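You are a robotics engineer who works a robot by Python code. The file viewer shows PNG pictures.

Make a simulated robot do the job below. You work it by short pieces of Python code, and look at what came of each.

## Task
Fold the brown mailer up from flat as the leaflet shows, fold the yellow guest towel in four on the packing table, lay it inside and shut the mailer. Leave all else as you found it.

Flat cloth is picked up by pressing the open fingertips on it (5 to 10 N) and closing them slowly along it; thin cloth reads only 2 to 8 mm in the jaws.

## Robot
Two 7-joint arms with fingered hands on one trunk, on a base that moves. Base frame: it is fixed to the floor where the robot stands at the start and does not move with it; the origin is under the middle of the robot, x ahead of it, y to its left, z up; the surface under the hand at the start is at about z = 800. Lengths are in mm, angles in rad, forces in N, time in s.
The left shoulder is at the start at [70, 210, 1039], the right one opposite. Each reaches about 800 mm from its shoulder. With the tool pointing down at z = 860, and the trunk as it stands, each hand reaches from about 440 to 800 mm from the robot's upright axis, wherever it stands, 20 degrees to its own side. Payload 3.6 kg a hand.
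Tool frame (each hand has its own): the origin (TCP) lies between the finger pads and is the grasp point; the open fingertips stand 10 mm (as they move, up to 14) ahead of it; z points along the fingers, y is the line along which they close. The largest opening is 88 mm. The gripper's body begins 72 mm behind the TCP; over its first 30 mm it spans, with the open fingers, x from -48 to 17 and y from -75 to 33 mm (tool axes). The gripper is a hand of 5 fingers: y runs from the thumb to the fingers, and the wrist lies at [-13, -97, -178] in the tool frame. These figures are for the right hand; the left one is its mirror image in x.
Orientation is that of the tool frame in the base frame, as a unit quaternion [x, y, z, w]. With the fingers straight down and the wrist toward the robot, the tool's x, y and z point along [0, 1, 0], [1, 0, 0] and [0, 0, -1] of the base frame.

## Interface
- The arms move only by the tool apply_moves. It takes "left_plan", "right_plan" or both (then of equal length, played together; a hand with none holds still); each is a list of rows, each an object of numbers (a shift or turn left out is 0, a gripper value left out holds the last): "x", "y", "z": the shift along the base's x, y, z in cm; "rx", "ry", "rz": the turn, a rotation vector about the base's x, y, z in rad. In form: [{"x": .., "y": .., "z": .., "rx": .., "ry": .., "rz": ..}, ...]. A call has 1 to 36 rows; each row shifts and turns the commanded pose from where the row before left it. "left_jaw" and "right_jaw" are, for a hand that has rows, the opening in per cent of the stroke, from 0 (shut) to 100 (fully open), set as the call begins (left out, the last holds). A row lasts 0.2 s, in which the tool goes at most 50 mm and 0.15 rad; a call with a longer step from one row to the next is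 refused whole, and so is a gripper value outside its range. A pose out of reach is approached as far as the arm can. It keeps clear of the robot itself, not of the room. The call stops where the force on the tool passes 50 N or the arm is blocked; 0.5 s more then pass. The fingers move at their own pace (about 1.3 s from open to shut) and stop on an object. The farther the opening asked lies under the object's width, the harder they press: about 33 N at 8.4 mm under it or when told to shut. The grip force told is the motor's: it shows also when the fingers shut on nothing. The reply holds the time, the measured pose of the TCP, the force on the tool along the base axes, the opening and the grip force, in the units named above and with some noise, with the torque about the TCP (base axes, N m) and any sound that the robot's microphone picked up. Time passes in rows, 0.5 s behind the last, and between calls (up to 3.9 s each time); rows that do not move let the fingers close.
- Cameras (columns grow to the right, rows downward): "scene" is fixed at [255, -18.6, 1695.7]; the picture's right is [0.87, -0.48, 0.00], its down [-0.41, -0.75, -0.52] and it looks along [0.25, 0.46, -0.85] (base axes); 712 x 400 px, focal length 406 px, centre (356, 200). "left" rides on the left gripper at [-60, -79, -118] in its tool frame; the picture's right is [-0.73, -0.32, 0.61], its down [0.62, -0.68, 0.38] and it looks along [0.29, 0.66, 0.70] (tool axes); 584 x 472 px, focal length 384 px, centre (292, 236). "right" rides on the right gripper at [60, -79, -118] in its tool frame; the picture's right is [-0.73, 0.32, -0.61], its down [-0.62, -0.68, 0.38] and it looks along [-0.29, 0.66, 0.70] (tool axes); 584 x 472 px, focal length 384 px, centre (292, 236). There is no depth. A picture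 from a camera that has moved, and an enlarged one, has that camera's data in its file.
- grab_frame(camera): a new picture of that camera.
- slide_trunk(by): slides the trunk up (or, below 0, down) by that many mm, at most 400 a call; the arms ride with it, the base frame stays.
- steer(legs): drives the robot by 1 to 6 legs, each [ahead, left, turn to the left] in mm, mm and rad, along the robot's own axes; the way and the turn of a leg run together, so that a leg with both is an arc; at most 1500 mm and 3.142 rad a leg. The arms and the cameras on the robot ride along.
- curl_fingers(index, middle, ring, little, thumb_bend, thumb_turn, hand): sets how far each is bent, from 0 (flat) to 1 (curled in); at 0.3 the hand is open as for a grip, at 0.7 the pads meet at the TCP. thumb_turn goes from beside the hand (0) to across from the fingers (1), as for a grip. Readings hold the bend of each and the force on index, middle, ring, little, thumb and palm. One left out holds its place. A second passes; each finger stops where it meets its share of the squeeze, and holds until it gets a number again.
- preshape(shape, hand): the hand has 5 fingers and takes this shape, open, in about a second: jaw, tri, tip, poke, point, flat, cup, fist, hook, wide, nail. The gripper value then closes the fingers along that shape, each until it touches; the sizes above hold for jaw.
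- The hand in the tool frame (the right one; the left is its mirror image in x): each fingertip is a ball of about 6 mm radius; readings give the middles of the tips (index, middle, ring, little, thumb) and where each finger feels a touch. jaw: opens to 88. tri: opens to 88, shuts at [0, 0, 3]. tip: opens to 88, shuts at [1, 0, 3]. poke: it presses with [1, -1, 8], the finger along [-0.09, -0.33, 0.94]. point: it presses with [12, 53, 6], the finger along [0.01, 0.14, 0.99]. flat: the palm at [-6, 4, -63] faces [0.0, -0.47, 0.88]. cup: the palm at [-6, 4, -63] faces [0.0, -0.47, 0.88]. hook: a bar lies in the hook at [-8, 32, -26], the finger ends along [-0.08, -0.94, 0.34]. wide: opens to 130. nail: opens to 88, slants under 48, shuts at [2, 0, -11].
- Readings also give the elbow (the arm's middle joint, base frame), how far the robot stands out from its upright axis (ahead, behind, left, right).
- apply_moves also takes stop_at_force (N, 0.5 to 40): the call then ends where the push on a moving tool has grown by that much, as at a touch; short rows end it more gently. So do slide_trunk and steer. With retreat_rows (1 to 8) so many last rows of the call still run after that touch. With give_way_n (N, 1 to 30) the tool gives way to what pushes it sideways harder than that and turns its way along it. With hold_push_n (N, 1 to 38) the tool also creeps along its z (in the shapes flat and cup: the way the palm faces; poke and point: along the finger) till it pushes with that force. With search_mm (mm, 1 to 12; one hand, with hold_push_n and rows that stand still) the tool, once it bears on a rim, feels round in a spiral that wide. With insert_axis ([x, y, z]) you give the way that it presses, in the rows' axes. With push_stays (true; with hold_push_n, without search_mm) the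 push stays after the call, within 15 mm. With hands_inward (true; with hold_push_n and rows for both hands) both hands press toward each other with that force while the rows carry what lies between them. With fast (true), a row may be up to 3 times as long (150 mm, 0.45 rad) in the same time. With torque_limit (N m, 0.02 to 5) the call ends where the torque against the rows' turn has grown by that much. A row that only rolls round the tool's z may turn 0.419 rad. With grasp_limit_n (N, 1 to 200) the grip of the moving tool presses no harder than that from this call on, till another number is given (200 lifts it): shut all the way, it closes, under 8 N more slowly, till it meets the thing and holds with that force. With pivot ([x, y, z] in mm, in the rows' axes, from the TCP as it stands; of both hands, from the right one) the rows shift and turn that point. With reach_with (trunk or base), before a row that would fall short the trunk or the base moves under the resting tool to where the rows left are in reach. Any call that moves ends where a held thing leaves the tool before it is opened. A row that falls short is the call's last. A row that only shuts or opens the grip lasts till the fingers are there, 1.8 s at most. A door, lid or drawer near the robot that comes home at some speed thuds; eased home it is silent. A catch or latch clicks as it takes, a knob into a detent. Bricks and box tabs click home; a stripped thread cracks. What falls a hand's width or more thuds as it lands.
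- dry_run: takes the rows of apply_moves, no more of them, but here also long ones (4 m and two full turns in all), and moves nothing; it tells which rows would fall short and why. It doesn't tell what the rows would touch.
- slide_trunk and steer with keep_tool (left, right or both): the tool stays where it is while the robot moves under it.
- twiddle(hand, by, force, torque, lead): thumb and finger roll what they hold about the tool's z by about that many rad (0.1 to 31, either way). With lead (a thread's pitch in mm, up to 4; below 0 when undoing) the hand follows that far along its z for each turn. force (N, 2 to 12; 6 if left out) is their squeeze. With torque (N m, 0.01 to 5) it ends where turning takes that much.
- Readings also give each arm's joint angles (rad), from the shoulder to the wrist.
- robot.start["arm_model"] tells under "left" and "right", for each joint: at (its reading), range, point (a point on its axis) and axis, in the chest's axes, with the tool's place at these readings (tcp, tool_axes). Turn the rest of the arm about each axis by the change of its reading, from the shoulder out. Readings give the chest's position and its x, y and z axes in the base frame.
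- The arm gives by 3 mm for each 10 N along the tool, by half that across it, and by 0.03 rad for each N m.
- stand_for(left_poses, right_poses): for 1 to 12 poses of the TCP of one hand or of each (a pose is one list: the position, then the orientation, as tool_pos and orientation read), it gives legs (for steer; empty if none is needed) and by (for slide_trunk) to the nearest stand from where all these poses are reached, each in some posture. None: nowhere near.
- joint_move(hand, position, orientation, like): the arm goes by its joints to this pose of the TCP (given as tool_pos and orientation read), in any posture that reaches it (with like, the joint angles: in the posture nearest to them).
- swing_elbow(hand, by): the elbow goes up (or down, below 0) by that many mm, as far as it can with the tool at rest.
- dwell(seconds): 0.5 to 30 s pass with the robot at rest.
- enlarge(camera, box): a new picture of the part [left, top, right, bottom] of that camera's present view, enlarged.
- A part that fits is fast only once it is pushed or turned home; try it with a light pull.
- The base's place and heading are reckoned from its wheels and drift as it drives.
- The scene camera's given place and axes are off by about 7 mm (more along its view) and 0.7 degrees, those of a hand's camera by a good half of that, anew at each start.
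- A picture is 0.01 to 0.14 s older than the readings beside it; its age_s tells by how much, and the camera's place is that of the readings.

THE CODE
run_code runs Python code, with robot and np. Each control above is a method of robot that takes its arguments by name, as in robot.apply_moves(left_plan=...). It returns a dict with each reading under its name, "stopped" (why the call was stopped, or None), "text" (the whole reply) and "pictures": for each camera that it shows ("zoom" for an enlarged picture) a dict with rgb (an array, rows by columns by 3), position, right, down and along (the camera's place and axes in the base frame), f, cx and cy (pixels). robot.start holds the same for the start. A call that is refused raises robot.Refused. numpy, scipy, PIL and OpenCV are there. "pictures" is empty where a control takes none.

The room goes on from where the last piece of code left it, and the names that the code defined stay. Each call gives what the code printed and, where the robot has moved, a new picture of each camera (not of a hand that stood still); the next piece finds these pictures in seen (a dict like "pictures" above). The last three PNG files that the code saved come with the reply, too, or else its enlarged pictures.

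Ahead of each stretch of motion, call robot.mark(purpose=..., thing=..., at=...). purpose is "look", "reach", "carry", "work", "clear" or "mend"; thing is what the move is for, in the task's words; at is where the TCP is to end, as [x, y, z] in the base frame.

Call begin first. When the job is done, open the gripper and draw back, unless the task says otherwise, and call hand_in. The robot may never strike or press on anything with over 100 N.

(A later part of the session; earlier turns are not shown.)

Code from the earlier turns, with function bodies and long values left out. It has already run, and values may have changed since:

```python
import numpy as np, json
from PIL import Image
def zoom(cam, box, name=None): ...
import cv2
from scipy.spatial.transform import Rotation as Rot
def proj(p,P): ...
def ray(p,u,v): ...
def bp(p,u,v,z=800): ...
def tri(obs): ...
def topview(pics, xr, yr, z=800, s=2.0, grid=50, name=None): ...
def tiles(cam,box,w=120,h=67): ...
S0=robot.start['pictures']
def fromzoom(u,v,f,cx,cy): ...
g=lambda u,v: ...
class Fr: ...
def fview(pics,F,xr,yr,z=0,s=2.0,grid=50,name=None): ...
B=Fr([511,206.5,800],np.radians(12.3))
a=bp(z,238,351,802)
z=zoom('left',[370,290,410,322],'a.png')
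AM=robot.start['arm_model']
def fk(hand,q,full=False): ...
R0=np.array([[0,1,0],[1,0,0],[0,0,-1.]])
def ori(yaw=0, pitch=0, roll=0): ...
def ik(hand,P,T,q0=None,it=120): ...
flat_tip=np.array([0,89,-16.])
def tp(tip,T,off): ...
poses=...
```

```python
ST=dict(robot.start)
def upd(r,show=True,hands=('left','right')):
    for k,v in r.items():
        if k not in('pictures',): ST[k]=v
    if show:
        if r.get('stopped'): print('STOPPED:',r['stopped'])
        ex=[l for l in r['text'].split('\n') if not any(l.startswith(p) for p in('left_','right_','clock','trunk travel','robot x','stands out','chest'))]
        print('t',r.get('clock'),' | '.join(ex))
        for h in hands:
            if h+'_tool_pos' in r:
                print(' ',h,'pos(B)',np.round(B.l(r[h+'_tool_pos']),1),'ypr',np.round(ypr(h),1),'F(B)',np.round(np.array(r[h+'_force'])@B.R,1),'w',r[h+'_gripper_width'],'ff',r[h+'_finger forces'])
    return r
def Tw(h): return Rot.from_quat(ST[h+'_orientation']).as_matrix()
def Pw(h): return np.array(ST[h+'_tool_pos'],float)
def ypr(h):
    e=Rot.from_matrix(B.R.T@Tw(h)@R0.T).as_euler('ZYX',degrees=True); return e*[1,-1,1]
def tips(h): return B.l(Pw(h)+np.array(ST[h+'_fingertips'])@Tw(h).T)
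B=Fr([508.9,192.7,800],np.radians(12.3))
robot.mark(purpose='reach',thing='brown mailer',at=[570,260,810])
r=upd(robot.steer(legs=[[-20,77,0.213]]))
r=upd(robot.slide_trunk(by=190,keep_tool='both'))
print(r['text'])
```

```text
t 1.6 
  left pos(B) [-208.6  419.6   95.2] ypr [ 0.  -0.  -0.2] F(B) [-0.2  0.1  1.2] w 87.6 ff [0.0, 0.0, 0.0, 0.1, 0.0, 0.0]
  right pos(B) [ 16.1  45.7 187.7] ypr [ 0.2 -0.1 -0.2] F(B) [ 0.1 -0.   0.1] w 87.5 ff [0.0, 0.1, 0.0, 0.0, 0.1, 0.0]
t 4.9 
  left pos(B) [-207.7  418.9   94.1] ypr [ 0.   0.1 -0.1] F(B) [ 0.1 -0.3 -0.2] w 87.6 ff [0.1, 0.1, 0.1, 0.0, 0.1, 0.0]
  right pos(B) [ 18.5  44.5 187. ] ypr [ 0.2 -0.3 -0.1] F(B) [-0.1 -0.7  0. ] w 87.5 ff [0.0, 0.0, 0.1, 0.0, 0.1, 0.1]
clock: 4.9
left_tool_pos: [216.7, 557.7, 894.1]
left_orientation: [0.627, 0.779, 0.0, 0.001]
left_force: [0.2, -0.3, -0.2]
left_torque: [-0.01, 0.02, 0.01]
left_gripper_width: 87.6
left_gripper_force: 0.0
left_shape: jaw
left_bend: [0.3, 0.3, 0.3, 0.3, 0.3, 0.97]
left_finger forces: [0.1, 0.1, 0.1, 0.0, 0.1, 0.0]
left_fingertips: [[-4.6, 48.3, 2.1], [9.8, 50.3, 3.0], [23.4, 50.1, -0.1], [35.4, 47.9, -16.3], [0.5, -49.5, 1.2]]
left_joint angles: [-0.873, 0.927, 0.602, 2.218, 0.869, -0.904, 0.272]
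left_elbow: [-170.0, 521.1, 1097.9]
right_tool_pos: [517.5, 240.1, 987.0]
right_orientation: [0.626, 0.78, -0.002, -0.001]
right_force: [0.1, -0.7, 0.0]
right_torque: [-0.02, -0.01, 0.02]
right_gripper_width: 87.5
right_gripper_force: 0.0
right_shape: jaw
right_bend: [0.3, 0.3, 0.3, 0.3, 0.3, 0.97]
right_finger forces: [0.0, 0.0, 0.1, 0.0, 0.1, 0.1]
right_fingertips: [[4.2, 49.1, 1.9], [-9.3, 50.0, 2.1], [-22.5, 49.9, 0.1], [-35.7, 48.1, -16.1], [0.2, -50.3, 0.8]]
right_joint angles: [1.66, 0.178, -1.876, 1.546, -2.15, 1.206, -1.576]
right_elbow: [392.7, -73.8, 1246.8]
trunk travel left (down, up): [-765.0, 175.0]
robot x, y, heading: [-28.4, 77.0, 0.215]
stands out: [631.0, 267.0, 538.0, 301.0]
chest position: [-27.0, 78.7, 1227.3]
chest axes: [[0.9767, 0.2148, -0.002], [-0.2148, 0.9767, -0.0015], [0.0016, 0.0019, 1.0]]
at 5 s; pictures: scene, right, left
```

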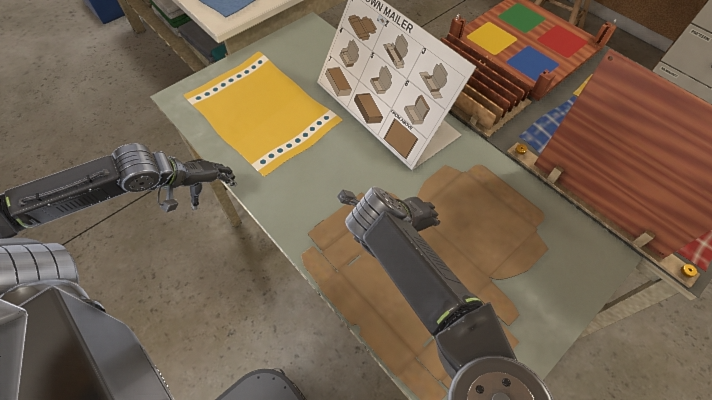

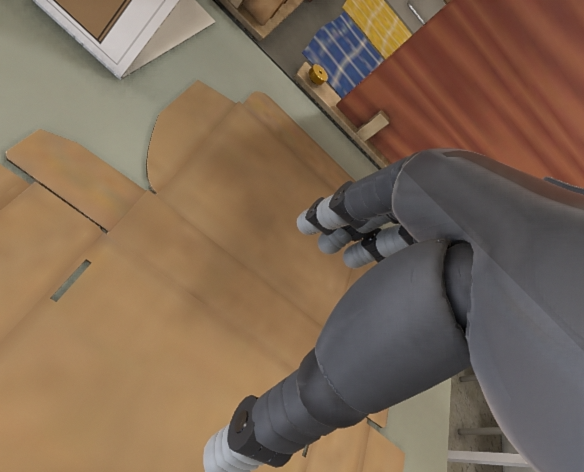

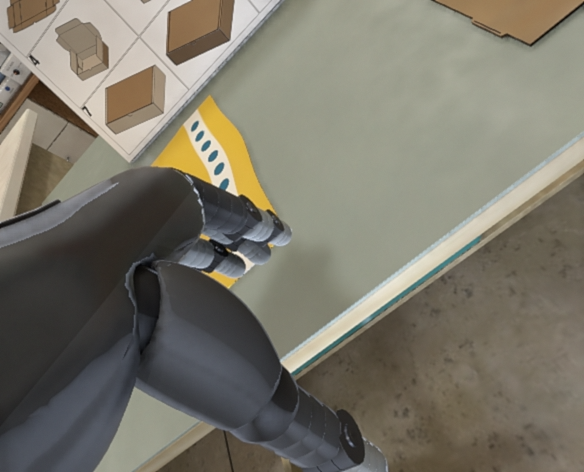

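```python
from scipy.spatial.transform import Slerp
def cur(h,F=None):
    F=F or B
    return F.l(Pw(h)), F.R.T@Tw(h)
def resample(wps,n,ease=True,rotw=280):
    P=np.array([w[0] for w in wps],float);Rs=Rot.from_matrix([w[1] for w in wps])
    d=[max(np.linalg.norm(P[i+1]-P[i]),rotw*(Rs[i+1]*Rs[i].inv()).magnitude(),1e-6) for i in range(len(P)-1)]
    s=np.r_[0,np.cumsum(d)]
    if n is None: return s[-1]
    w=np.ones(n)
    if ease and n>=4: w[0]=0.6;w[-1]=0.45;w[-2]=0.85
    t=np.clip(np.r_[0,np.cumsum(w)]/w.sum()*s[-1],0,s[-1])
    Pn=np.stack([np.interp(t,s,P[:,k]) for k in range(3)],-1);Rn=Slerp(s,Rs)(t)
    return Pn,Rn
def torows(Pn,Rn,F):
    rows=[]
    for i in range(len(Pn)-1):
        d=F.R@(Pn[i+1]-Pn[i])/10; rv=F.R@(Rn[i+1]*Rn[i].inv()).as_rotvec()
        rows.append(dict(x=float(d[0]),y=float(d[1]),z=float(d[2]),rx=float(rv[0]),ry=float(rv[1]),rz=float(rv[2])))
    return rows
def mkplan(left=None,right=None,step=38,F=None,n=None,ease=True,hold=0):
    F=F or B
    W={h:[cur(h,F)]+list(w) for h,w in(('left',left),('right',right)) if w is not None}
    if n is None:
        L=max(resample(w,None) for w in W.values()); n=max(1,int(np.ceil(L/step)))
        if ease and n>=3:n+=1
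    return {h+'_plan':torows(*resample(w,n,ease),F)+[{}]*hold for h,w in W.items()}
def go(left=None,right=None,step=38,F=None,n=None,ease=True,hold=0,dry=False,show=True,**kw):
    pl=mkplan(left,right,step,F,n,ease,hold)
    t=robot.dry_run(**pl)['text']
    if dry or 'fall short' in t:
        print('DRY',len(list(pl.values())[0]),t); 
        if not dry: raise RuntimeError('falls short')
        return None
    return upd(robot.apply_moves(**pl,**kw),show,hands=[k[:-5] for k in pl])
def rel(h,d,n=1,rv=(0,0,0),F=None,hold=0,show=True,**kw):
    F=F or B
    d=F.R@np.array(d,float)/10/n; rv=F.R@np.array(rv,float)/n
    rows=[dict(x=float(d[0]),y=float(d[1]),z=float(d[2]),rx=float(rv[0]),ry=float(rv[1]),rz=float(rv[2]))]*n+[{}]*hold
    return upd(getattr(robot,'apply_moves')(**{h+'_plan':rows},**kw),show,hands=[h])
V=lambda *a: np.array(a,float)
r=upd(robot.preshape(shape='flat',hand='right'),hands=['right']);print(ST['right_fingertips'],ST['right_bend'])
o=ori(55,0)
go(left=[(V(-120,250,90),ori(0)),(V(-33,60,35),ori(0))],right=[(V(30,-120,140),ori(25)),(tp([95,-215,50],o,flat_tip),o)],dry=True)
```

```text
t 5.8 
  right pos(B) [ 18.6  44.6 187.5] ypr [ 0.2 -0.2 -0.1] F(B) [-0.1  0.6 -0.6] w 0.0 ff [0.0, 0.0, 0.0, 0.0, 0.1, 0.1]
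[[8.9, 77.3, -15.3], [-8.8, 85.0, -11.8], [-26.9, 77.1, -15.8], [-44.8, 60.6, -27.2], [41.5, 43.3, -36.7]] [0.04, 0.03, 0.04, 0.05, 0.34, 0.15]
DRY 12 right hand would fall short: row 9, 10, 11, 12 (row 9: joint 7 at its end (1 is at the shoulder); short by 34.0 mm and 0.087 rad; another posture of the arm reaches the last pose; with reach_with the robot looks for a place from which the rows are in reach)
left fingertips at the last pose, as now bent (base frame): [[512.0, 248.0, 834.0], [510.0, 262.0, 833.0], [507.0, 276.0, 836.0], [502.0, 288.0, 852.0], [414.0, 232.0, 835.0]]
right fingertips at the last pose, as now bent (base frame): [[632.0, -6.0, 852.0], [652.0, -6.0, 848.0], [666.0, -19.0, 852.0], [676.0, -42.0, 863.0], [590.0, -25.0, 873.0]]
at 6 s; pictures: scene, right
```

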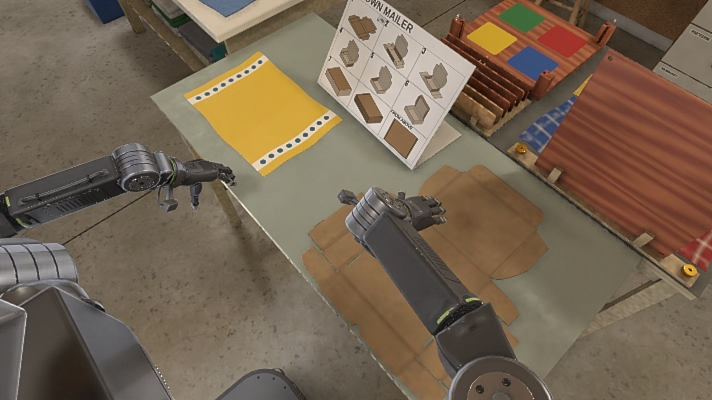

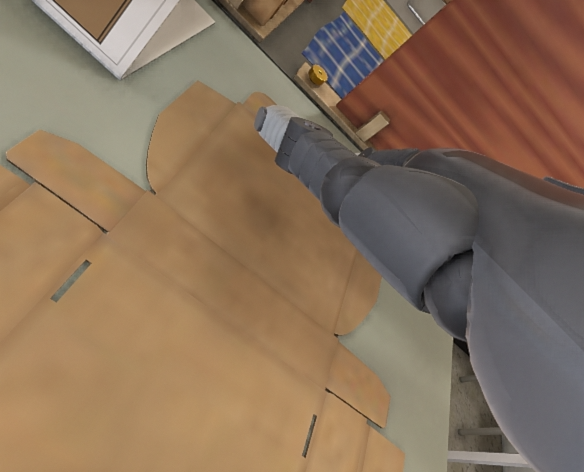

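```python
def toC(P,T,F=None):
    F=F or B
    C=np.array(ST['chest axes']).T; c=np.array(ST['chest position'])
    return C.T@(F.w(P)-c), C.T@F.R@T
def sols(h,P,T,F=None,n=14):
    rg=np.array(AM[h]['range']);rs=np.random.RandomState(0);out=[]
    for i in range(n):
        q0=rg[:,0]+(rg[:,1]-rg[:,0])*(0.15+0.7*rs.rand(7))
        q,err,mg,pts=ik(h,*toC(P,T,F),q0,it=150)
        if err<3 and not any(np.abs(q-o[0]).max()<0.5 for o in out): out.append((q,mg,pts[3]))
    return sorted(out,key=lambda o:-o[1])
flat_tip=V(-8.8,85,-11.8)
for h in('left','right'):
    print(np.round(fk(h,ST[h+'_joint angles'])[0]-toC(*cur(h))[0],1))
sh=V(-115,0,0)
for nm,tip,o in [('lid0',[225,-145,8],ori(55,0)),('lid90',[105,-140,150],ori(80,0)),
  ('front0',[-140,-50,-12],ori(45,10)),('earF',[-106,-190,35],ori(60,-10)),('earB',[106,-195,35],ori(100,-20)),
  ('side0',[-78,-240,-12],ori(90,10)),('side90',[0,-135,105],ori(90,0)),('squeeze',[0,-41,35],ori(90,0)),('hold',[85,-60,20],ori(0,0))]:
    print(nm)
    for q,mg,el in sols('right',tp(sh+tip,o,flat_tip),o)[:3]: print('   ',np.round(q,2),round(mg,2),np.round(el))
```

```text
[-2.6 -1.   0.7]
[-3.2 -0.9  1.4]
lid0
    [ 1.    0.62 -1.36  0.96 -1.34  0.72  2.21] 0.69 [ 295. -366. -140.]
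    [ 0.8   0.54 -0.9   0.96  1.44 -0.91 -0.92] 0.51 [ 278. -351. -177.]
    [ 1.35 -0.23  2.16  0.96  2.09  1.13  1.07] 0.17 [ 361. -164.  -82.]
lid90
    [ 1.31  0.99 -1.54  1.55 -1.15  0.98  2.09] 0.43 [ 254. -452.  -50.]
    [ 1.12  0.97 -1.28  1.55  1.86 -1.08 -1.01] 0.33 [ 248. -450.  -77.]
    [ 1.92 -0.22  2.5   1.55 -1.62 -1.31 -2.58] 0.07 [ 361. -162.   82.]
front0
    [-0.07  1.01 -1.2   2.22 -0.41 -0.6   0.94] 0.29 [  66. -456. -188.]
    [-0.44  0.85 -0.75  2.22 -0.1  -0.52  0.43] 0.29 [  -5. -430. -205.]
    [ 2.97  2.16  2.06  2.22  2.79  0.57 -2.31] 0.0 [  48. -452. -192.]
earF
    [-0.56  0.94  0.05  2.31 -2.12  1.13  2.59] 0.2 [  -3. -461. -168.]
    [-0.03  1.47 -0.75  2.31  0.99 -0.63 -0.16] 0.2 [  88. -515.  -50.]
    [-1.08  1.94  0.1   2.31 -2.63  0.31 -2.58] 0.07 [ 181. -497.   28.]
earB
    [ 1.32  0.74 -1.73  1.15 -1.3   1.14  1.71] 0.28 [ 305. -398.  -66.]
    [ 1.25  0.75 -1.6   1.15  1.76 -1.19 -1.42] 0.23 [ 300. -399.  -78.]
    [ 1.57 -0.26  2.24  1.15  1.44  1.22  0.52] 0.14 [ 370. -154.  -17.]
side0
    [ 0.59  1.21 -1.35  1.45 -0.77  0.9   1.13] 0.51 [ 148. -489. -108.]
    [ 0.13  1.09 -0.67  1.45  2.04 -1.08 -1.84] 0.33 [ 111. -476. -153.]
side90
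    [ 1.05  1.14 -1.42  1.81 -1.26  0.95  2.  ] 0.46 [ 204. -478.  -74.]
    [ 0.88  1.12 -1.21  1.81  1.81 -1.03 -1.11] 0.39 [ 197. -476.  -93.]
    [ 1.9  -0.23  2.57  1.81  1.53  1.26  0.17] 0.0 [ 362. -158.   76.]
squeeze
    [ 0.88  0.86 -1.38  1.73 -1.54  0.85  2.2 ] 0.56 [ 242. -426. -137.]
    [ 0.77  0.84 -1.24  1.73  1.54 -0.92 -0.94] 0.49 [ 232. -423. -154.]
hold
    [-0.06 -0.05 -0.44  1.93 -0.33 -1.3   0.41] 0.11 [  76. -183. -307.]
    [ 1.33  0.42 -2.15  1.93 -2.75  1.24 -1.13] 0.11 [ 347. -313.  -83.]
    [ 0.98  0.54 -1.73  1.93  0.25 -1.36  1.66] 0.06 [ 296. -345. -159.]
at 6 s; pictures: none, as the robot has not moved
```

```python
def fromC(P,F=None):
    F=F or B
    C=np.array(ST['chest axes']).T; c=np.array(ST['chest position'])
    return F.l(np.array(P)@C.T+c)
o=ori(55,0);P=tp([95,-225,95],o,flat_tip)
q1,err,mg,_=ik('right',*toC(P,o),[0.6,0.6,-0.95,1.3,1.3,-0.85,-0.8]);print(np.round(q1,2),err,mg,P)
q0=np.array(ST['right_joint angles'])
for s in np.linspace(0,1,11):
    p,t,pts,_=fk('right',q0+(q1-q0)*s,True)
    print(round(s,1),np.round(fromC(p)),np.round(fromC(p+t@flat_tip)),'cam',np.round(fromC(p+t@V(60,-79,-118))),'el',np.round(fromC(pts[3])))
```

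```text
[ 0.93  0.84 -1.03  1.18  1.67 -0.99 -0.88] 0.0020732440669721545 0.42405770106176144 [  39.03746492 -289.58045112   83.2       ]
0.0 [ 15.  44. 189.] [101.  35. 201.] cam [-64. 104. 307.] el [-173. -236.  446.]
0.1 [-27.  86. 181.] [ 53.  67. 154.] cam [-48.  97. 333.] el [-175. -255.  426.]
0.2 [-39. 125. 219.] [ 21. 108. 159.] cam [-11.  70. 360.] el [-179. -275.  407.]
0.3 [ -6. 134. 279.] [ 28. 132. 199.] cam [ 36.  18. 372.] el [-186. -295.  388.]
0.4 [ 63.  97. 328.] [ 72. 120. 245.] cam [ 79. -53. 359.] el [-196. -314.  370.]
0.5 [140.  18. 339.] [134.  67. 268.] cam [ 101. -130.  321.] el [-207. -333.  354.]
0.6 [193. -86. 304.] [187. -15. 255.] cam [  96. -200.  270.] el [-221. -352.  340.]
0.7 [ 204. -185.  234.] [ 210. -103.  210.] cam [  66. -251.  221.] el [-237. -371.  328.]
0.8 [ 171. -256.  157.] [ 194. -173.  151.] cam [  22. -282.  190.] el [-254. -388.  318.]
0.9 [ 108. -288.  100.] [ 150. -213.  106.] cam [ -21. -301.  183.] el [-272. -405.  311.]
1.0 [  39. -290.   83.] [  95. -225.   95.] cam [ -55. -320.  201.] el [-292. -422.  307.]
at 6 s; pictures: none, as the robot has not moved
```

```python
def jm(h,P,T,like=None,F=None):
    F=F or B
    kw={} if like is None else {'like':[float(x) for x in like]}
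    return upd(robot.joint_move(hand=h,position=[float(x) for x in F.w(P)],orientation=[float(x) for x in Rot.from_matrix(F.R@T).as_quat()],**kw),hands=[h])
def mark(p,t,P,F=None): robot.mark(purpose=p,thing=t,at=[float(round(x)) for x in (F or B).w(P)])
mark('reach','brown mailer, lid',P)
r=jm('right',P,o,q1);print(ST['right_joint angles'])
mark('reach','brown mailer, base',V(-33,60,35))
r=go(left=[(V(-120,250,90),ori(0)),(V(-33,60,35),ori(0))])
PIC=[]
def grab(c): return robot.grab_frame(camera=c)['pictures'][c]
```

```text
t 9.9 
  right pos(B) [  39.8 -289.7   82.4] ypr [55.   0.  -0.1] F(B) [ 0.2  0.4 -0.3] w 80.5 ff [0.0, 0.0, 0.1, 0.0, 0.0, 0.0]
[0.916, 0.846, -1.007, 1.194, 1.653, -0.993, -0.881]
t 13.6 left joints allow a turn about the tool's z of: [2.443, 0.0]
  left pos(B) [-34.4  61.6  37.1] ypr [ 0.  -0.1  0.1] F(B) [ 0.5 -0.1  0.1] w 87.6 ff [0.0, 0.0, 0.0, 0.0, 0.0, 0.1]
at 14 s; pictures: scene, right, left
```

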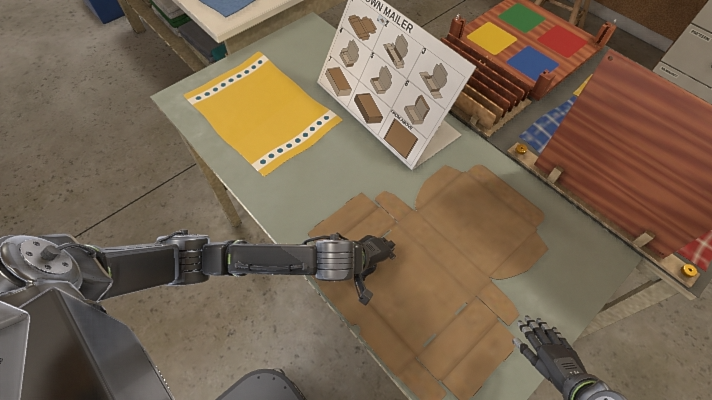

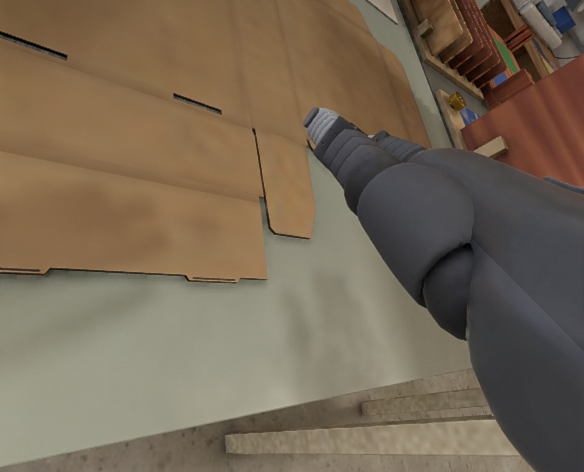

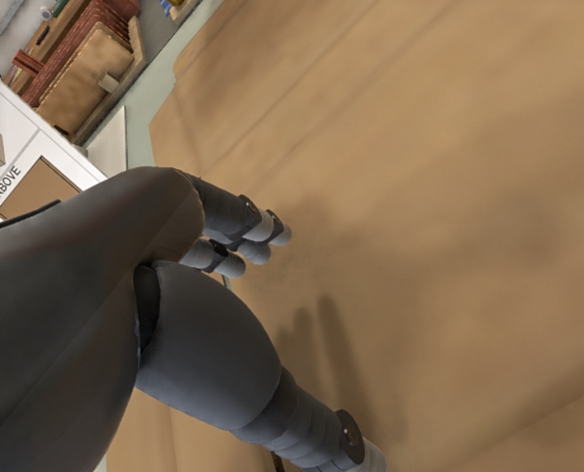

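```python
def draw(p,pts=(),lines=(),name=None,F=None,rad=3):
    F=F or B
    im=np.ascontiguousarray(p['rgb']).copy()
    for L in lines:
        L=np.array(L,float)
        Q=np.concatenate([np.linspace(L[i],L[i+1],12) for i in range(len(L)-1)])
        Wp=F.w(Q); ok=((Wp-p['position'])@p['along'])>20
        uv=proj(p,Wp)
        for i in range(len(uv)-1):
            if ok[i] and ok[i+1] and np.abs(uv[i:i+2]).max()<5000: cv2.line(im,tuple((uv[i]*16-8).astype(int)),tuple((uv[i+1]*16-8).astype(int)),(0,255,255),1,cv2.LINE_AA,4)
    for P in pts:
        uv=proj(p,F.w(P))[0]
        if np.abs(uv).max()<5000: cv2.circle(im,tuple((uv*16-8).astype(int)),rad*16,(255,0,0),1,cv2.LINE_AA,4)
    if name: Image.fromarray(im).save(name)
    return im
z=zoom('scene',[490,300,610,368]);draw(z,tips('right'),name='a.png',rad=16);print(np.round(proj(z,B.w(tips('right')))))
ZR=z;tipsR=B.w(tips('right'))
def htiles(c): return [grab(c)]+[zoom(c,[x,y,x+195,y+158]) for x in (0,194,389) for y in (0,157,314)]
TR1=htiles('right')
fview(TR1,B,(-100,260),(-360,0),z=3,s=2.6,name='b.png')
T1=tiles('scene',[290,150,600,400],120,67)
fview(T1,B,(-180,420),(-360,290),z=3,s=1.8,name='c.png');
```

```text
[[207. 171.]
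 [250. 138.]
 [312. 153.]
 [404. 203.]
 [188. 270.]]
at 14 s; pictures: a.png, b.png, c.png
```

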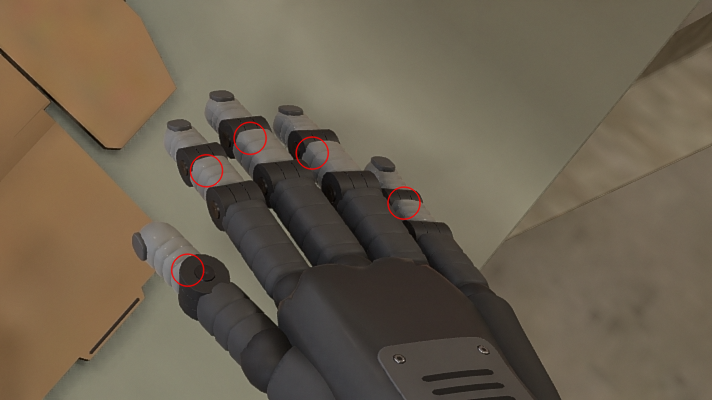

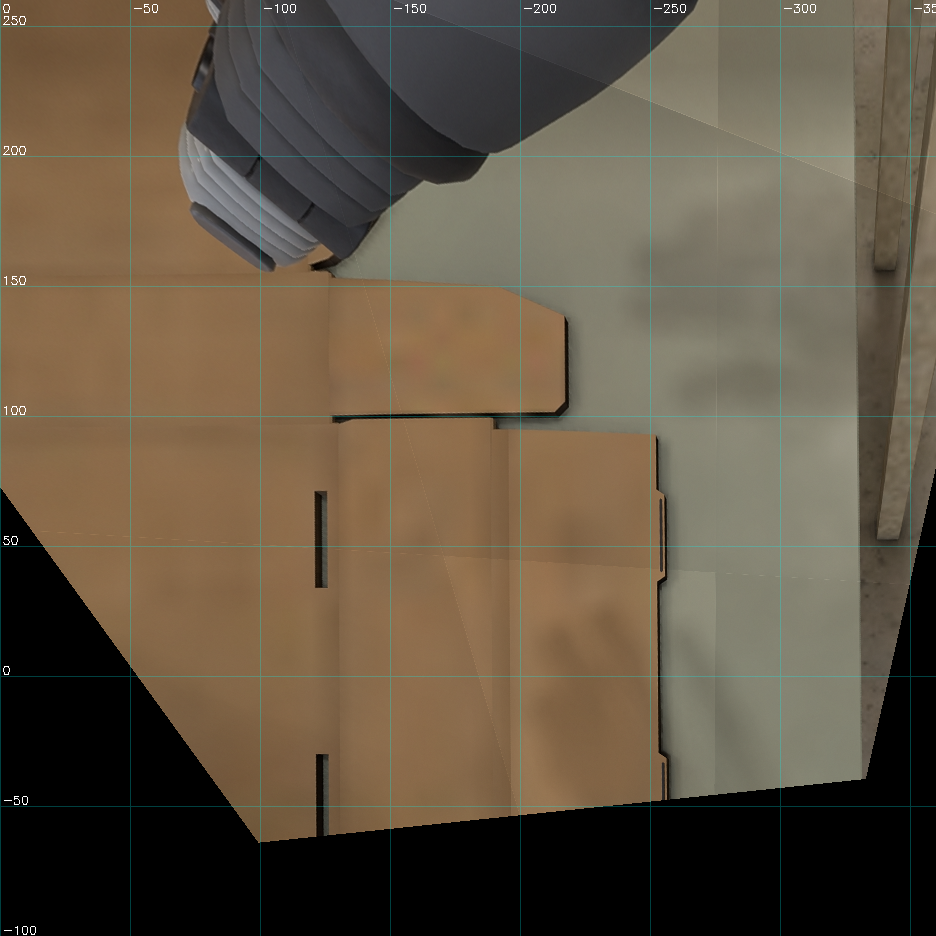

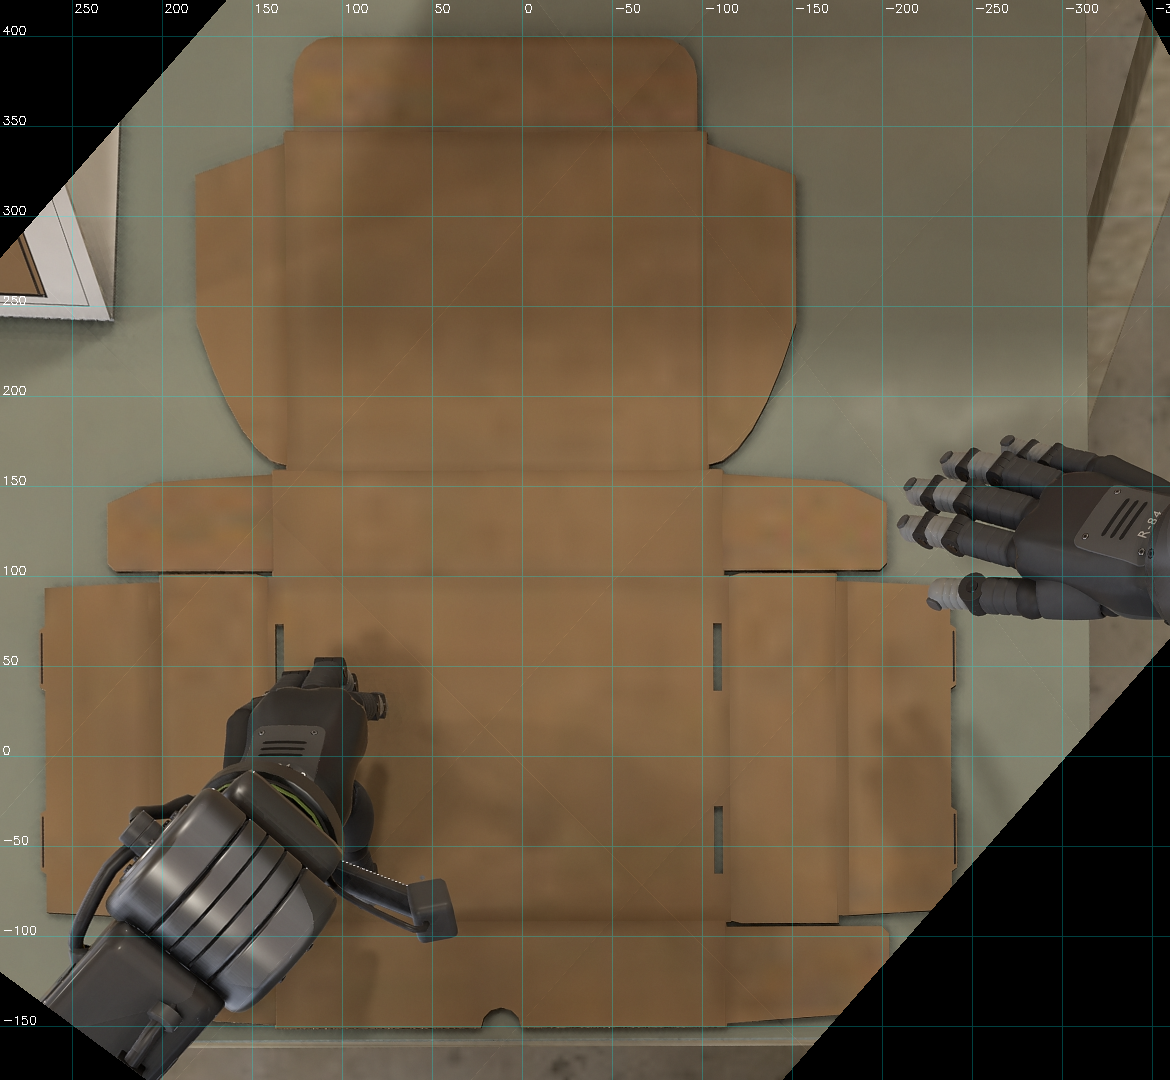

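```python
from scipy.optimize import least_squares
SC=S0['scene']
CAL=[]  # (world point, unit ray in nominal world axes, sigma mm)
for P,(u,v) in zip(tipsR,[(181,135),(223,105),(291,121),(384,172),(150,240)]): CAL.append((P,ray(ZR,u,v),1.5))
def addcal_top(seen_xy,true_xyz,zs=3,sg=2.5):
    d=B.w([*seen_xy,zs])-SC['position'];CAL.append((B.w(true_xyz),d/np.linalg.norm(d),sg))
for sx in [(73.3,134.7),(73.9,-108.6),(-65,-109.2),(347.2,131.7),(346.7,-102.8),(-150.6,12.2)]:
    addcal_top(sx,(sx[0]-3.5,sx[1]-14,3))
def solvecal():
    global SCR,SCT
    def res(x):
        R=Rot.from_rotvec(x[:3]).as_matrix();c=SC['position']+x[3:]
        o=[np.cross(R@d,P-c)/s for P,d,s in CAL]
        return np.r_[np.concatenate(o),x[:3]/0.012,x[3:]/7]
    s=least_squares(res,np.zeros(6));SCR=Rot.from_rotvec(s.x[:3]).as_matrix();SCT=s.x[3:]
    print(np.degrees(s.x[:3]),SCT,[round(float(np.linalg.norm(np.cross(SCR@d,P-SC['position']-SCT))),1) for P,d,_ in CAL])
solvecal()
def fix(p):
    if p.get('fixed') or np.linalg.norm(p['position']-SC['position'])>1: return p
    return dict(p,position=p['position']+SCT,right=SCR@p['right'],down=SCR@p['down'],along=SCR@p['along'],fixed=True)
def zoom(cam, box, name=None):
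    z=fix(robot.enlarge(camera=cam, box=[int(round(b)) for b in box])['pictures']['zoom'])
    if name: Image.fromarray(z['rgb']).save(name)
    return z
def grab(c): return fix(robot.grab_frame(camera=c)['pictures'][c])
mark('reach','brown mailer, base',V(-33,60,11))
r=rel('left',(1.5,-1.5,-19),n=1)
r=rel('left',(0,0,-12),n=4,stop_at_force=7)
print(tips('left'))
```

```text
[-0.52008719  0.02819948  0.01123822] [ 1.36448568 -5.07790063 -0.94147747] [1.0, 0.5, 1.6, 2.2, 3.5, 0.4, 1.1, 1.4, 1.6, 1.0, 1.2]
t 14.3 left joints allow a turn about the tool's z of: [2.269, -0.175]
  left pos(B) [-32.8  59.4  17.8] ypr [ 0.  -0.1  0.1] F(B) [ 0.7 -0.1  0.4] w 87.6 ff [0.0, 0.1, 0.0, 0.1, 0.0, 0.0]
STOPPED: stopped in row 4 (left hand): the force on the tool changed by as much as was asked; the commanded pose now lies on the row's line, as far along as the tool got
t 15.8 left joints allow a turn about the tool's z of: [2.269, -0.175] | stopped in row 4 (left hand): the force on the tool changed by as much as was asked; the commanded pose now lies on the row's line, as far along as the tool got
  left pos(B) [-31.4  58.6  12. ] ypr [0.2 0.5 0.1] F(B) [-0.2  1.4  4.1] w 87.6 ff [0.0, 3.2, 0.1, 0.0, 0.0, 0.1]
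[[ 16.90338016  54.21489628  10.31361197]
 [ 18.86040515  68.62352257   9.45830994]
 [ 18.58540814  82.21676608  12.5821069 ]
 [ 16.20171361  94.17787942  28.78487728]
 [-80.91811593  58.97009493  10.36829179]]
at 16 s; pictures: scene, left
```

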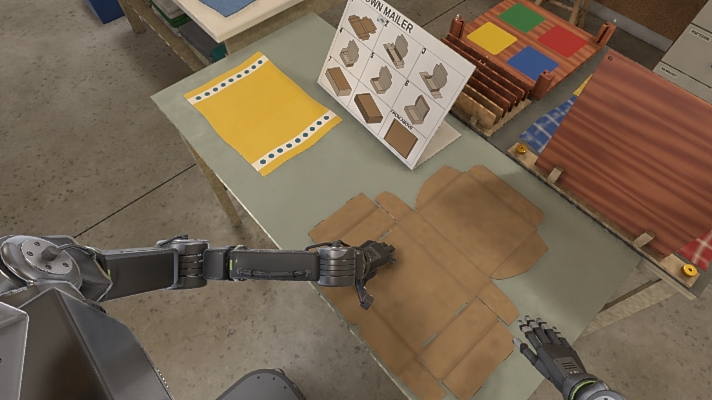

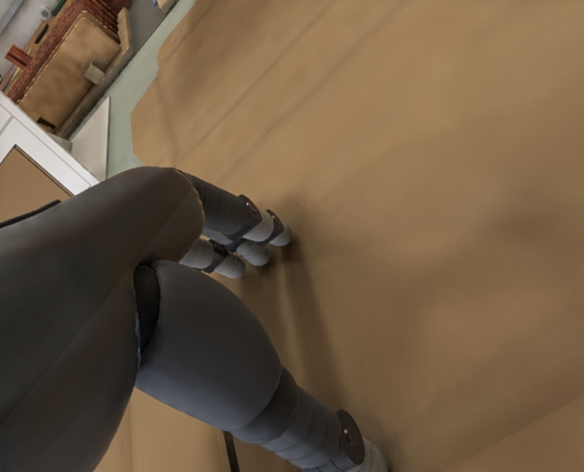

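```python
print(ST['left_joint angles'])
go(left=[(V(-147,59,11),ori(0,1.2))],dry=True,step=15)
go(left=[(V(-147,59,11),ori(0,1.2)),(V(-147,59,14),ori(0,13))],dry=True,step=15)
```

```text
[0.412, 0.278, -0.806, 1.674, 0.009, -1.309, 0.841]
DRY 9 every row is in reach
left fingertips at the last pose, as now bent (base frame): [[400.0, 224.0, 808.0], [398.0, 238.0, 807.0], [395.0, 252.0, 810.0], [390.0, 264.0, 826.0], [302.0, 208.0, 808.0]]
DRY 13 every row is in reach
left fingertips at the last pose, as now bent (base frame): [[400.0, 224.0, 821.0], [398.0, 238.0, 821.0], [394.0, 252.0, 823.0], [386.0, 263.0, 839.0], [304.0, 209.0, 801.0]]
at 16 s; pictures: scene
```

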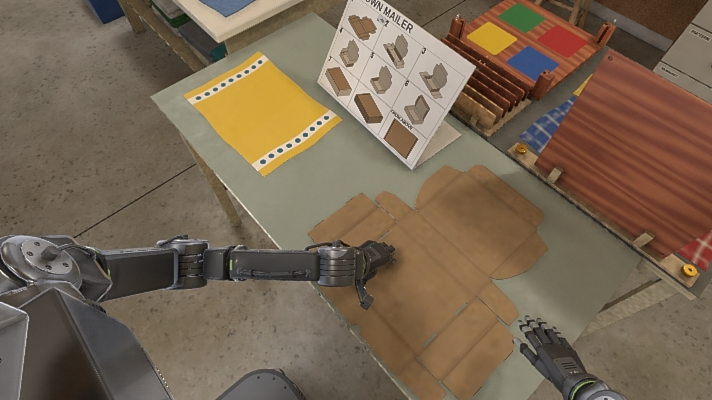

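```python
mark('work','brown mailer',V(-147,59,11))
def row(d=(0,0,0),rv=(0,0,0),F=None):
    F=F or B
    d=F.R@np.array(d,float)/10; rv=F.R@np.array(rv,float)
    return dict(x=float(d[0]),y=float(d[1]),z=float(d[2]),rx=float(rv[0]),ry=float(rv[1]),rz=float(rv[2]))
rows=[row((0,0,-0.7),(0,-0.018,0)),row()]+[row((-d,0,0)) for d in (5,10,13,15,15,15,15,13,9,5)]
r=upd(robot.apply_moves(left_plan=rows,hold_push_n=6),hands=['left']);print(tips('left'))
```

```text
t 18.8 left joints allow a turn about the tool's z of: [4.538, -0.349]
  left pos(B) [-146.3   58.5   10.7] ypr [0.1 1.7 0.2] F(B) [ 2.5 -0.3  5.5] w 81.9 ff [0.0, 5.8, 0.0, 0.0, 0.0, 0.0]
[[ -97.94209678   54.02278284   10.04700375]
 [ -93.94404444   68.43572983    9.12367466]
 [ -96.27456275   82.01792539   12.40736894]
 [ -98.99214836   93.95002586   28.57893989]
 [-195.73605004   58.90364581    8.00252785]]
at 19 s; pictures: scene, left
```

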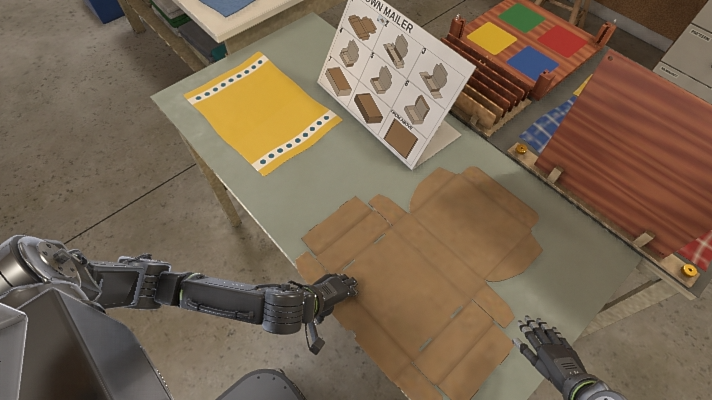

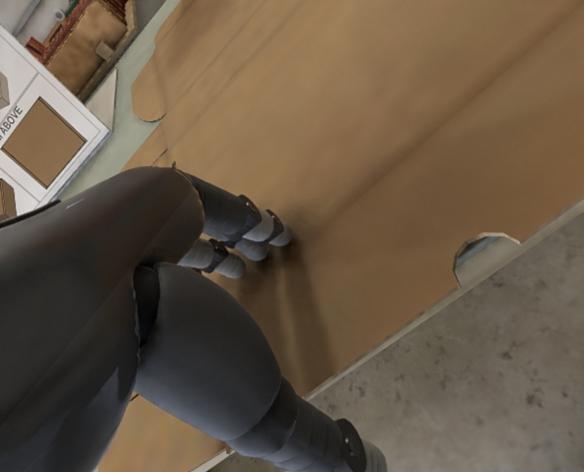

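```python
T1=tiles('scene',[280,150,600,400],160,90)
fview(T1,B,(-230,420),(-360,290),z=3,s=1.6,name='c.png');
zoom('left',[230,170,330,280],'a.png');
print(r['text'])
```

```text
clock: 18.8
left_tool_pos: [353.5, 218.7, 810.7]
left_orientation: [0.626, 0.779, 0.013, 0.008]
left_force: [2.5, 0.2, 5.5]
left_torque: [0.12, -0.32, 0.0]
left_gripper_width: 81.9
left_gripper_force: 0.1
left_shape: jaw
left_bend: [0.3, 0.28, 0.3, 0.3, 0.36, 0.97]
left_finger forces: [0.0, 5.8, 0.0, 0.0, 0.0, 0.0]
left_fingertips: [[-4.6, 48.3, 2.1], [9.8, 52.3, 3.2], [23.4, 50.1, -0.1], [35.4, 47.9, -16.3], [0.5, -49.5, 1.2]]
left_touch: [-, [7.6, 54.5, 8.7], -, -, -]
left_joint angles: [0.136, 0.382, -0.873, 2.042, -0.195, -1.419, 0.949]
left_elbow: [30.5, 399.3, 942.0]
right_tool_pos: [610.4, -83.6, 882.0]
right_orientation: [0.197, 0.98, 0.001, 0.0]
right_force: [-0.1, 0.5, 0.6]
right_torque: [-0.01, -0.01, 0.01]
right_gripper_width: 80.5
right_gripper_force: 0.1
right_shape: flat
right_bend: [0.0, 0.0, 0.0, 0.02, 0.7, 0.0]
right_finger forces: [0.0, 0.0, 0.0, 0.0, 0.0, 0.0]
right_fingertips: [[10.3, 80.3, -20.2], [-9.1, 89.7, -16.3], [-26.3, 82.2, -19.5], [-46.3, 62.1, -27.5], [33.9, 47.8, -38.6]]
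right_joint angles: [0.915, 0.845, -1.007, 1.192, 1.653, -0.991, -0.881]
right_elbow: [311.5, -281.9, 1105.2]
left joints allow a turn about the tool's z of: [4.538, -0.349]
trunk travel left (down, up): [-765.0, 175.0]
robot x, y, heading: [-28.4, 77.0, 0.215]
stands out: [671.0, 267.0, 374.0, 497.0]
chest position: [-25.1, 75.3, 1230.2]
chest axes: [[0.9766, 0.2148, -0.0021], [-0.2148, 0.9766, 0.0009], [0.0023, -0.0004, 1.0]]
at 23 s; pictures: c.png, a.png
```

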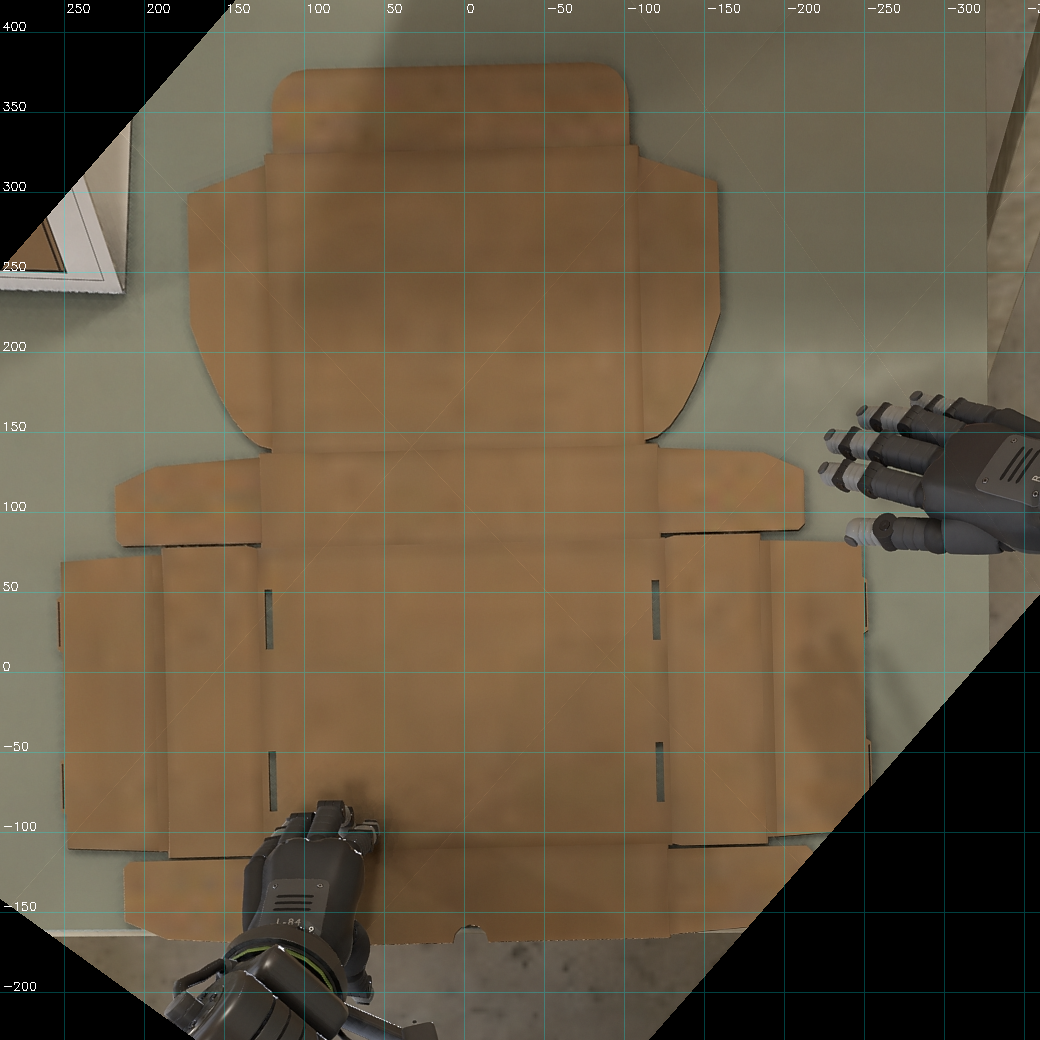

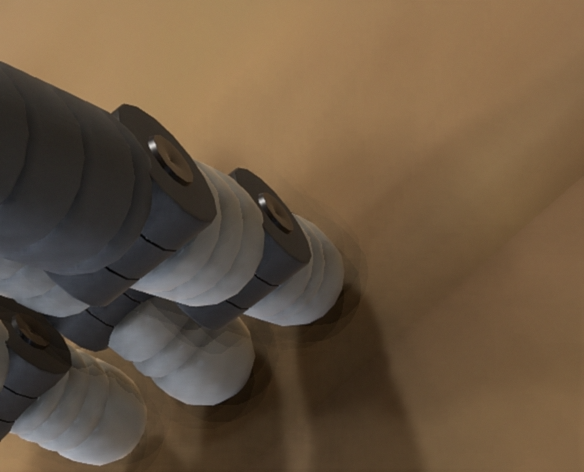

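```python
mark('mend','brown mailer, base',V(-28,62,4))
r=go(left=[(V(-135,59,30),ori(-3,0)),(V(-28,62,28),ori(-20,0))])
r=upd(robot.preshape(shape='wide',hand='left'),hands=['left'])
r=upd(robot.dwell(seconds=0.5),hands=['left'])
print(ST['left_fingertips'],ST['left_bend']);print(tips('left'))
```

```text
t 24.7 left joints allow a turn about the tool's z of: [1.92, -0.524]
  left pos(B) [-28.1  61.4  25.5] ypr [-20.   -1.   -0.5] F(B) [0.2 0.6 0.2] w 81.6 ff [0.0, 0.1, 0.1, 0.0, 0.0, 0.0]
t 25.6 
  left pos(B) [-28.1  61.4  25.4] ypr [-20.   -1.   -0.5] F(B) [ 0.7  0.3 -0.9] w 126.6 ff [0.0, 0.1, 0.1, 0.0, 0.0, 0.1]
t 26.1 
  left pos(B) [-28.1  61.4  25.4] ypr [-20.   -1.   -0.5] F(B) [0.6 0.4 0.5] w 128.8 ff [0.0, 0.1, 0.1, 0.0, 0.1, 0.0]
[[-4.5, 69.9, -12.0], [9.7, 70.6, -10.8], [23.1, 70.7, -13.6], [39.6, 65.2, -31.5], [0.0, -70.6, -12.6]] [0.13, 0.15, 0.12, 0.0, 0.0, 1.0]
[[ 36.30055046  33.26743908  36.18608877]
 [ 41.79101966  46.36919054  34.85610507]
 [ 46.52269105  58.93117723  37.54269701]
 [ 47.34971014  76.34718093  55.40071635]
 [-94.14783542  85.56118781  39.25894827]]
at 26 s; pictures: scene, left
```

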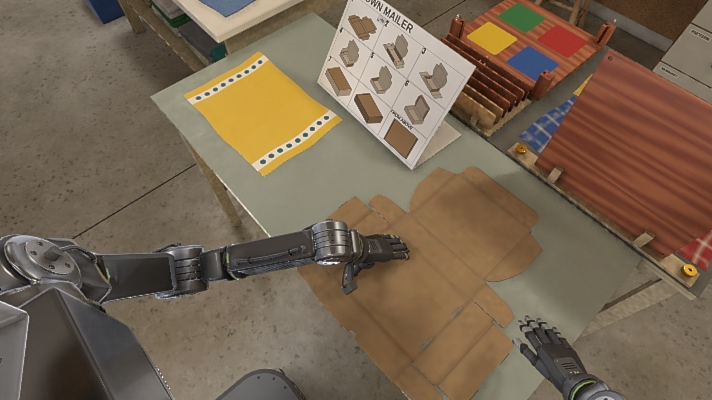

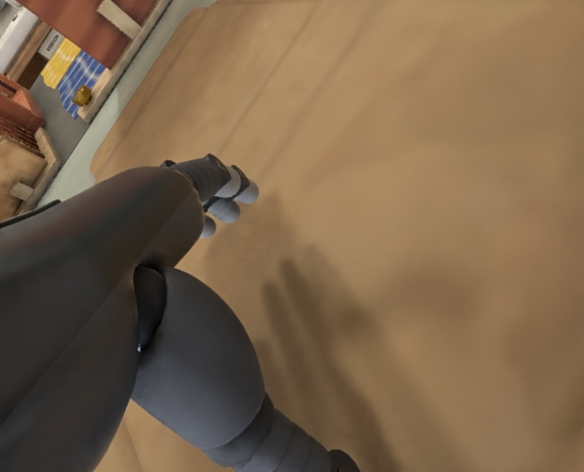

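```python
mark('work','brown mailer',V(-128,62,-1))
r=go(left=[(V(-28,61.5,7),ori(-20,0.7))],n=1)
r=rel('left',(0,0,-12),n=4,stop_at_force=6);print(tips('left'),ST['left_touch'])
r=upd(robot.apply_moves(left_plan=[row((-d,0,0)) for d in (4,7,8,6)],hold_push_n=6),hands=['left']);print(tips('left'),ST['left_touch'])
T1=tiles('scene',[280,150,600,400],160,90)
fview(T1,B,(-230,420),(-360,290),z=3,s=1.4,name='c.png');
```

```text
t 26.9 left joints allow a turn about the tool's z of: [1.92, -0.698]
  left pos(B) [-29.6  61.1   5.4] ypr [-20.2   0.7   0.1] F(B) [ 0.5 -0.2  0. ] w 129.3 ff [0.1, 0.0, 0.0, 0.1, 0.0, 0.0]
t 28.4 left joints allow a turn about the tool's z of: [1.92, -0.873]
  left pos(B) [-30.3  61.8  -3.9] ypr [-20.2   0.9   0.1] F(B) [ 0.5 -0.6  5.4] w 129.3 ff [0.0, 2.0, 0.0, 0.1, 3.8, 0.1]
[[ 33.53664899  33.49718126   9.16528185]
 [ 39.96093021  45.19928229   9.42880069]
 [ 43.77700061  59.1344794   10.84580045]
 [ 45.01385882  75.56657763  30.51802273]
 [-96.7923819   86.15441348   7.60977479]] [None, [8.2, 75.4, -5.6], None, None, [0.3, -70.8, -8.4]]
t 29.9 left joints allow a turn about the tool's z of: [2.269, -0.873]
  left pos(B) [-54.9  62.   -3.7] ypr [-20.2   0.8   0.2] F(B) [ 2.1 -0.2  6.8] w 129.3 ff [0.0, 2.4, 0.1, 0.0, 3.7, 0.0]
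[[   8.93755843   33.72394703    9.25420934]
 [  16.30573027   46.25126918    9.44458652]
 [  19.17923666   59.35839147   10.96980985]
 [  20.43484327   75.75599668   30.6696067 ]
 [-121.39349643   86.38215148    7.91643343]] [None, [7.8, 75.3, -6.3], None, None, [1.1, -71.0, -7.5]]
at 30 s; pictures: scene, left, c.png
```

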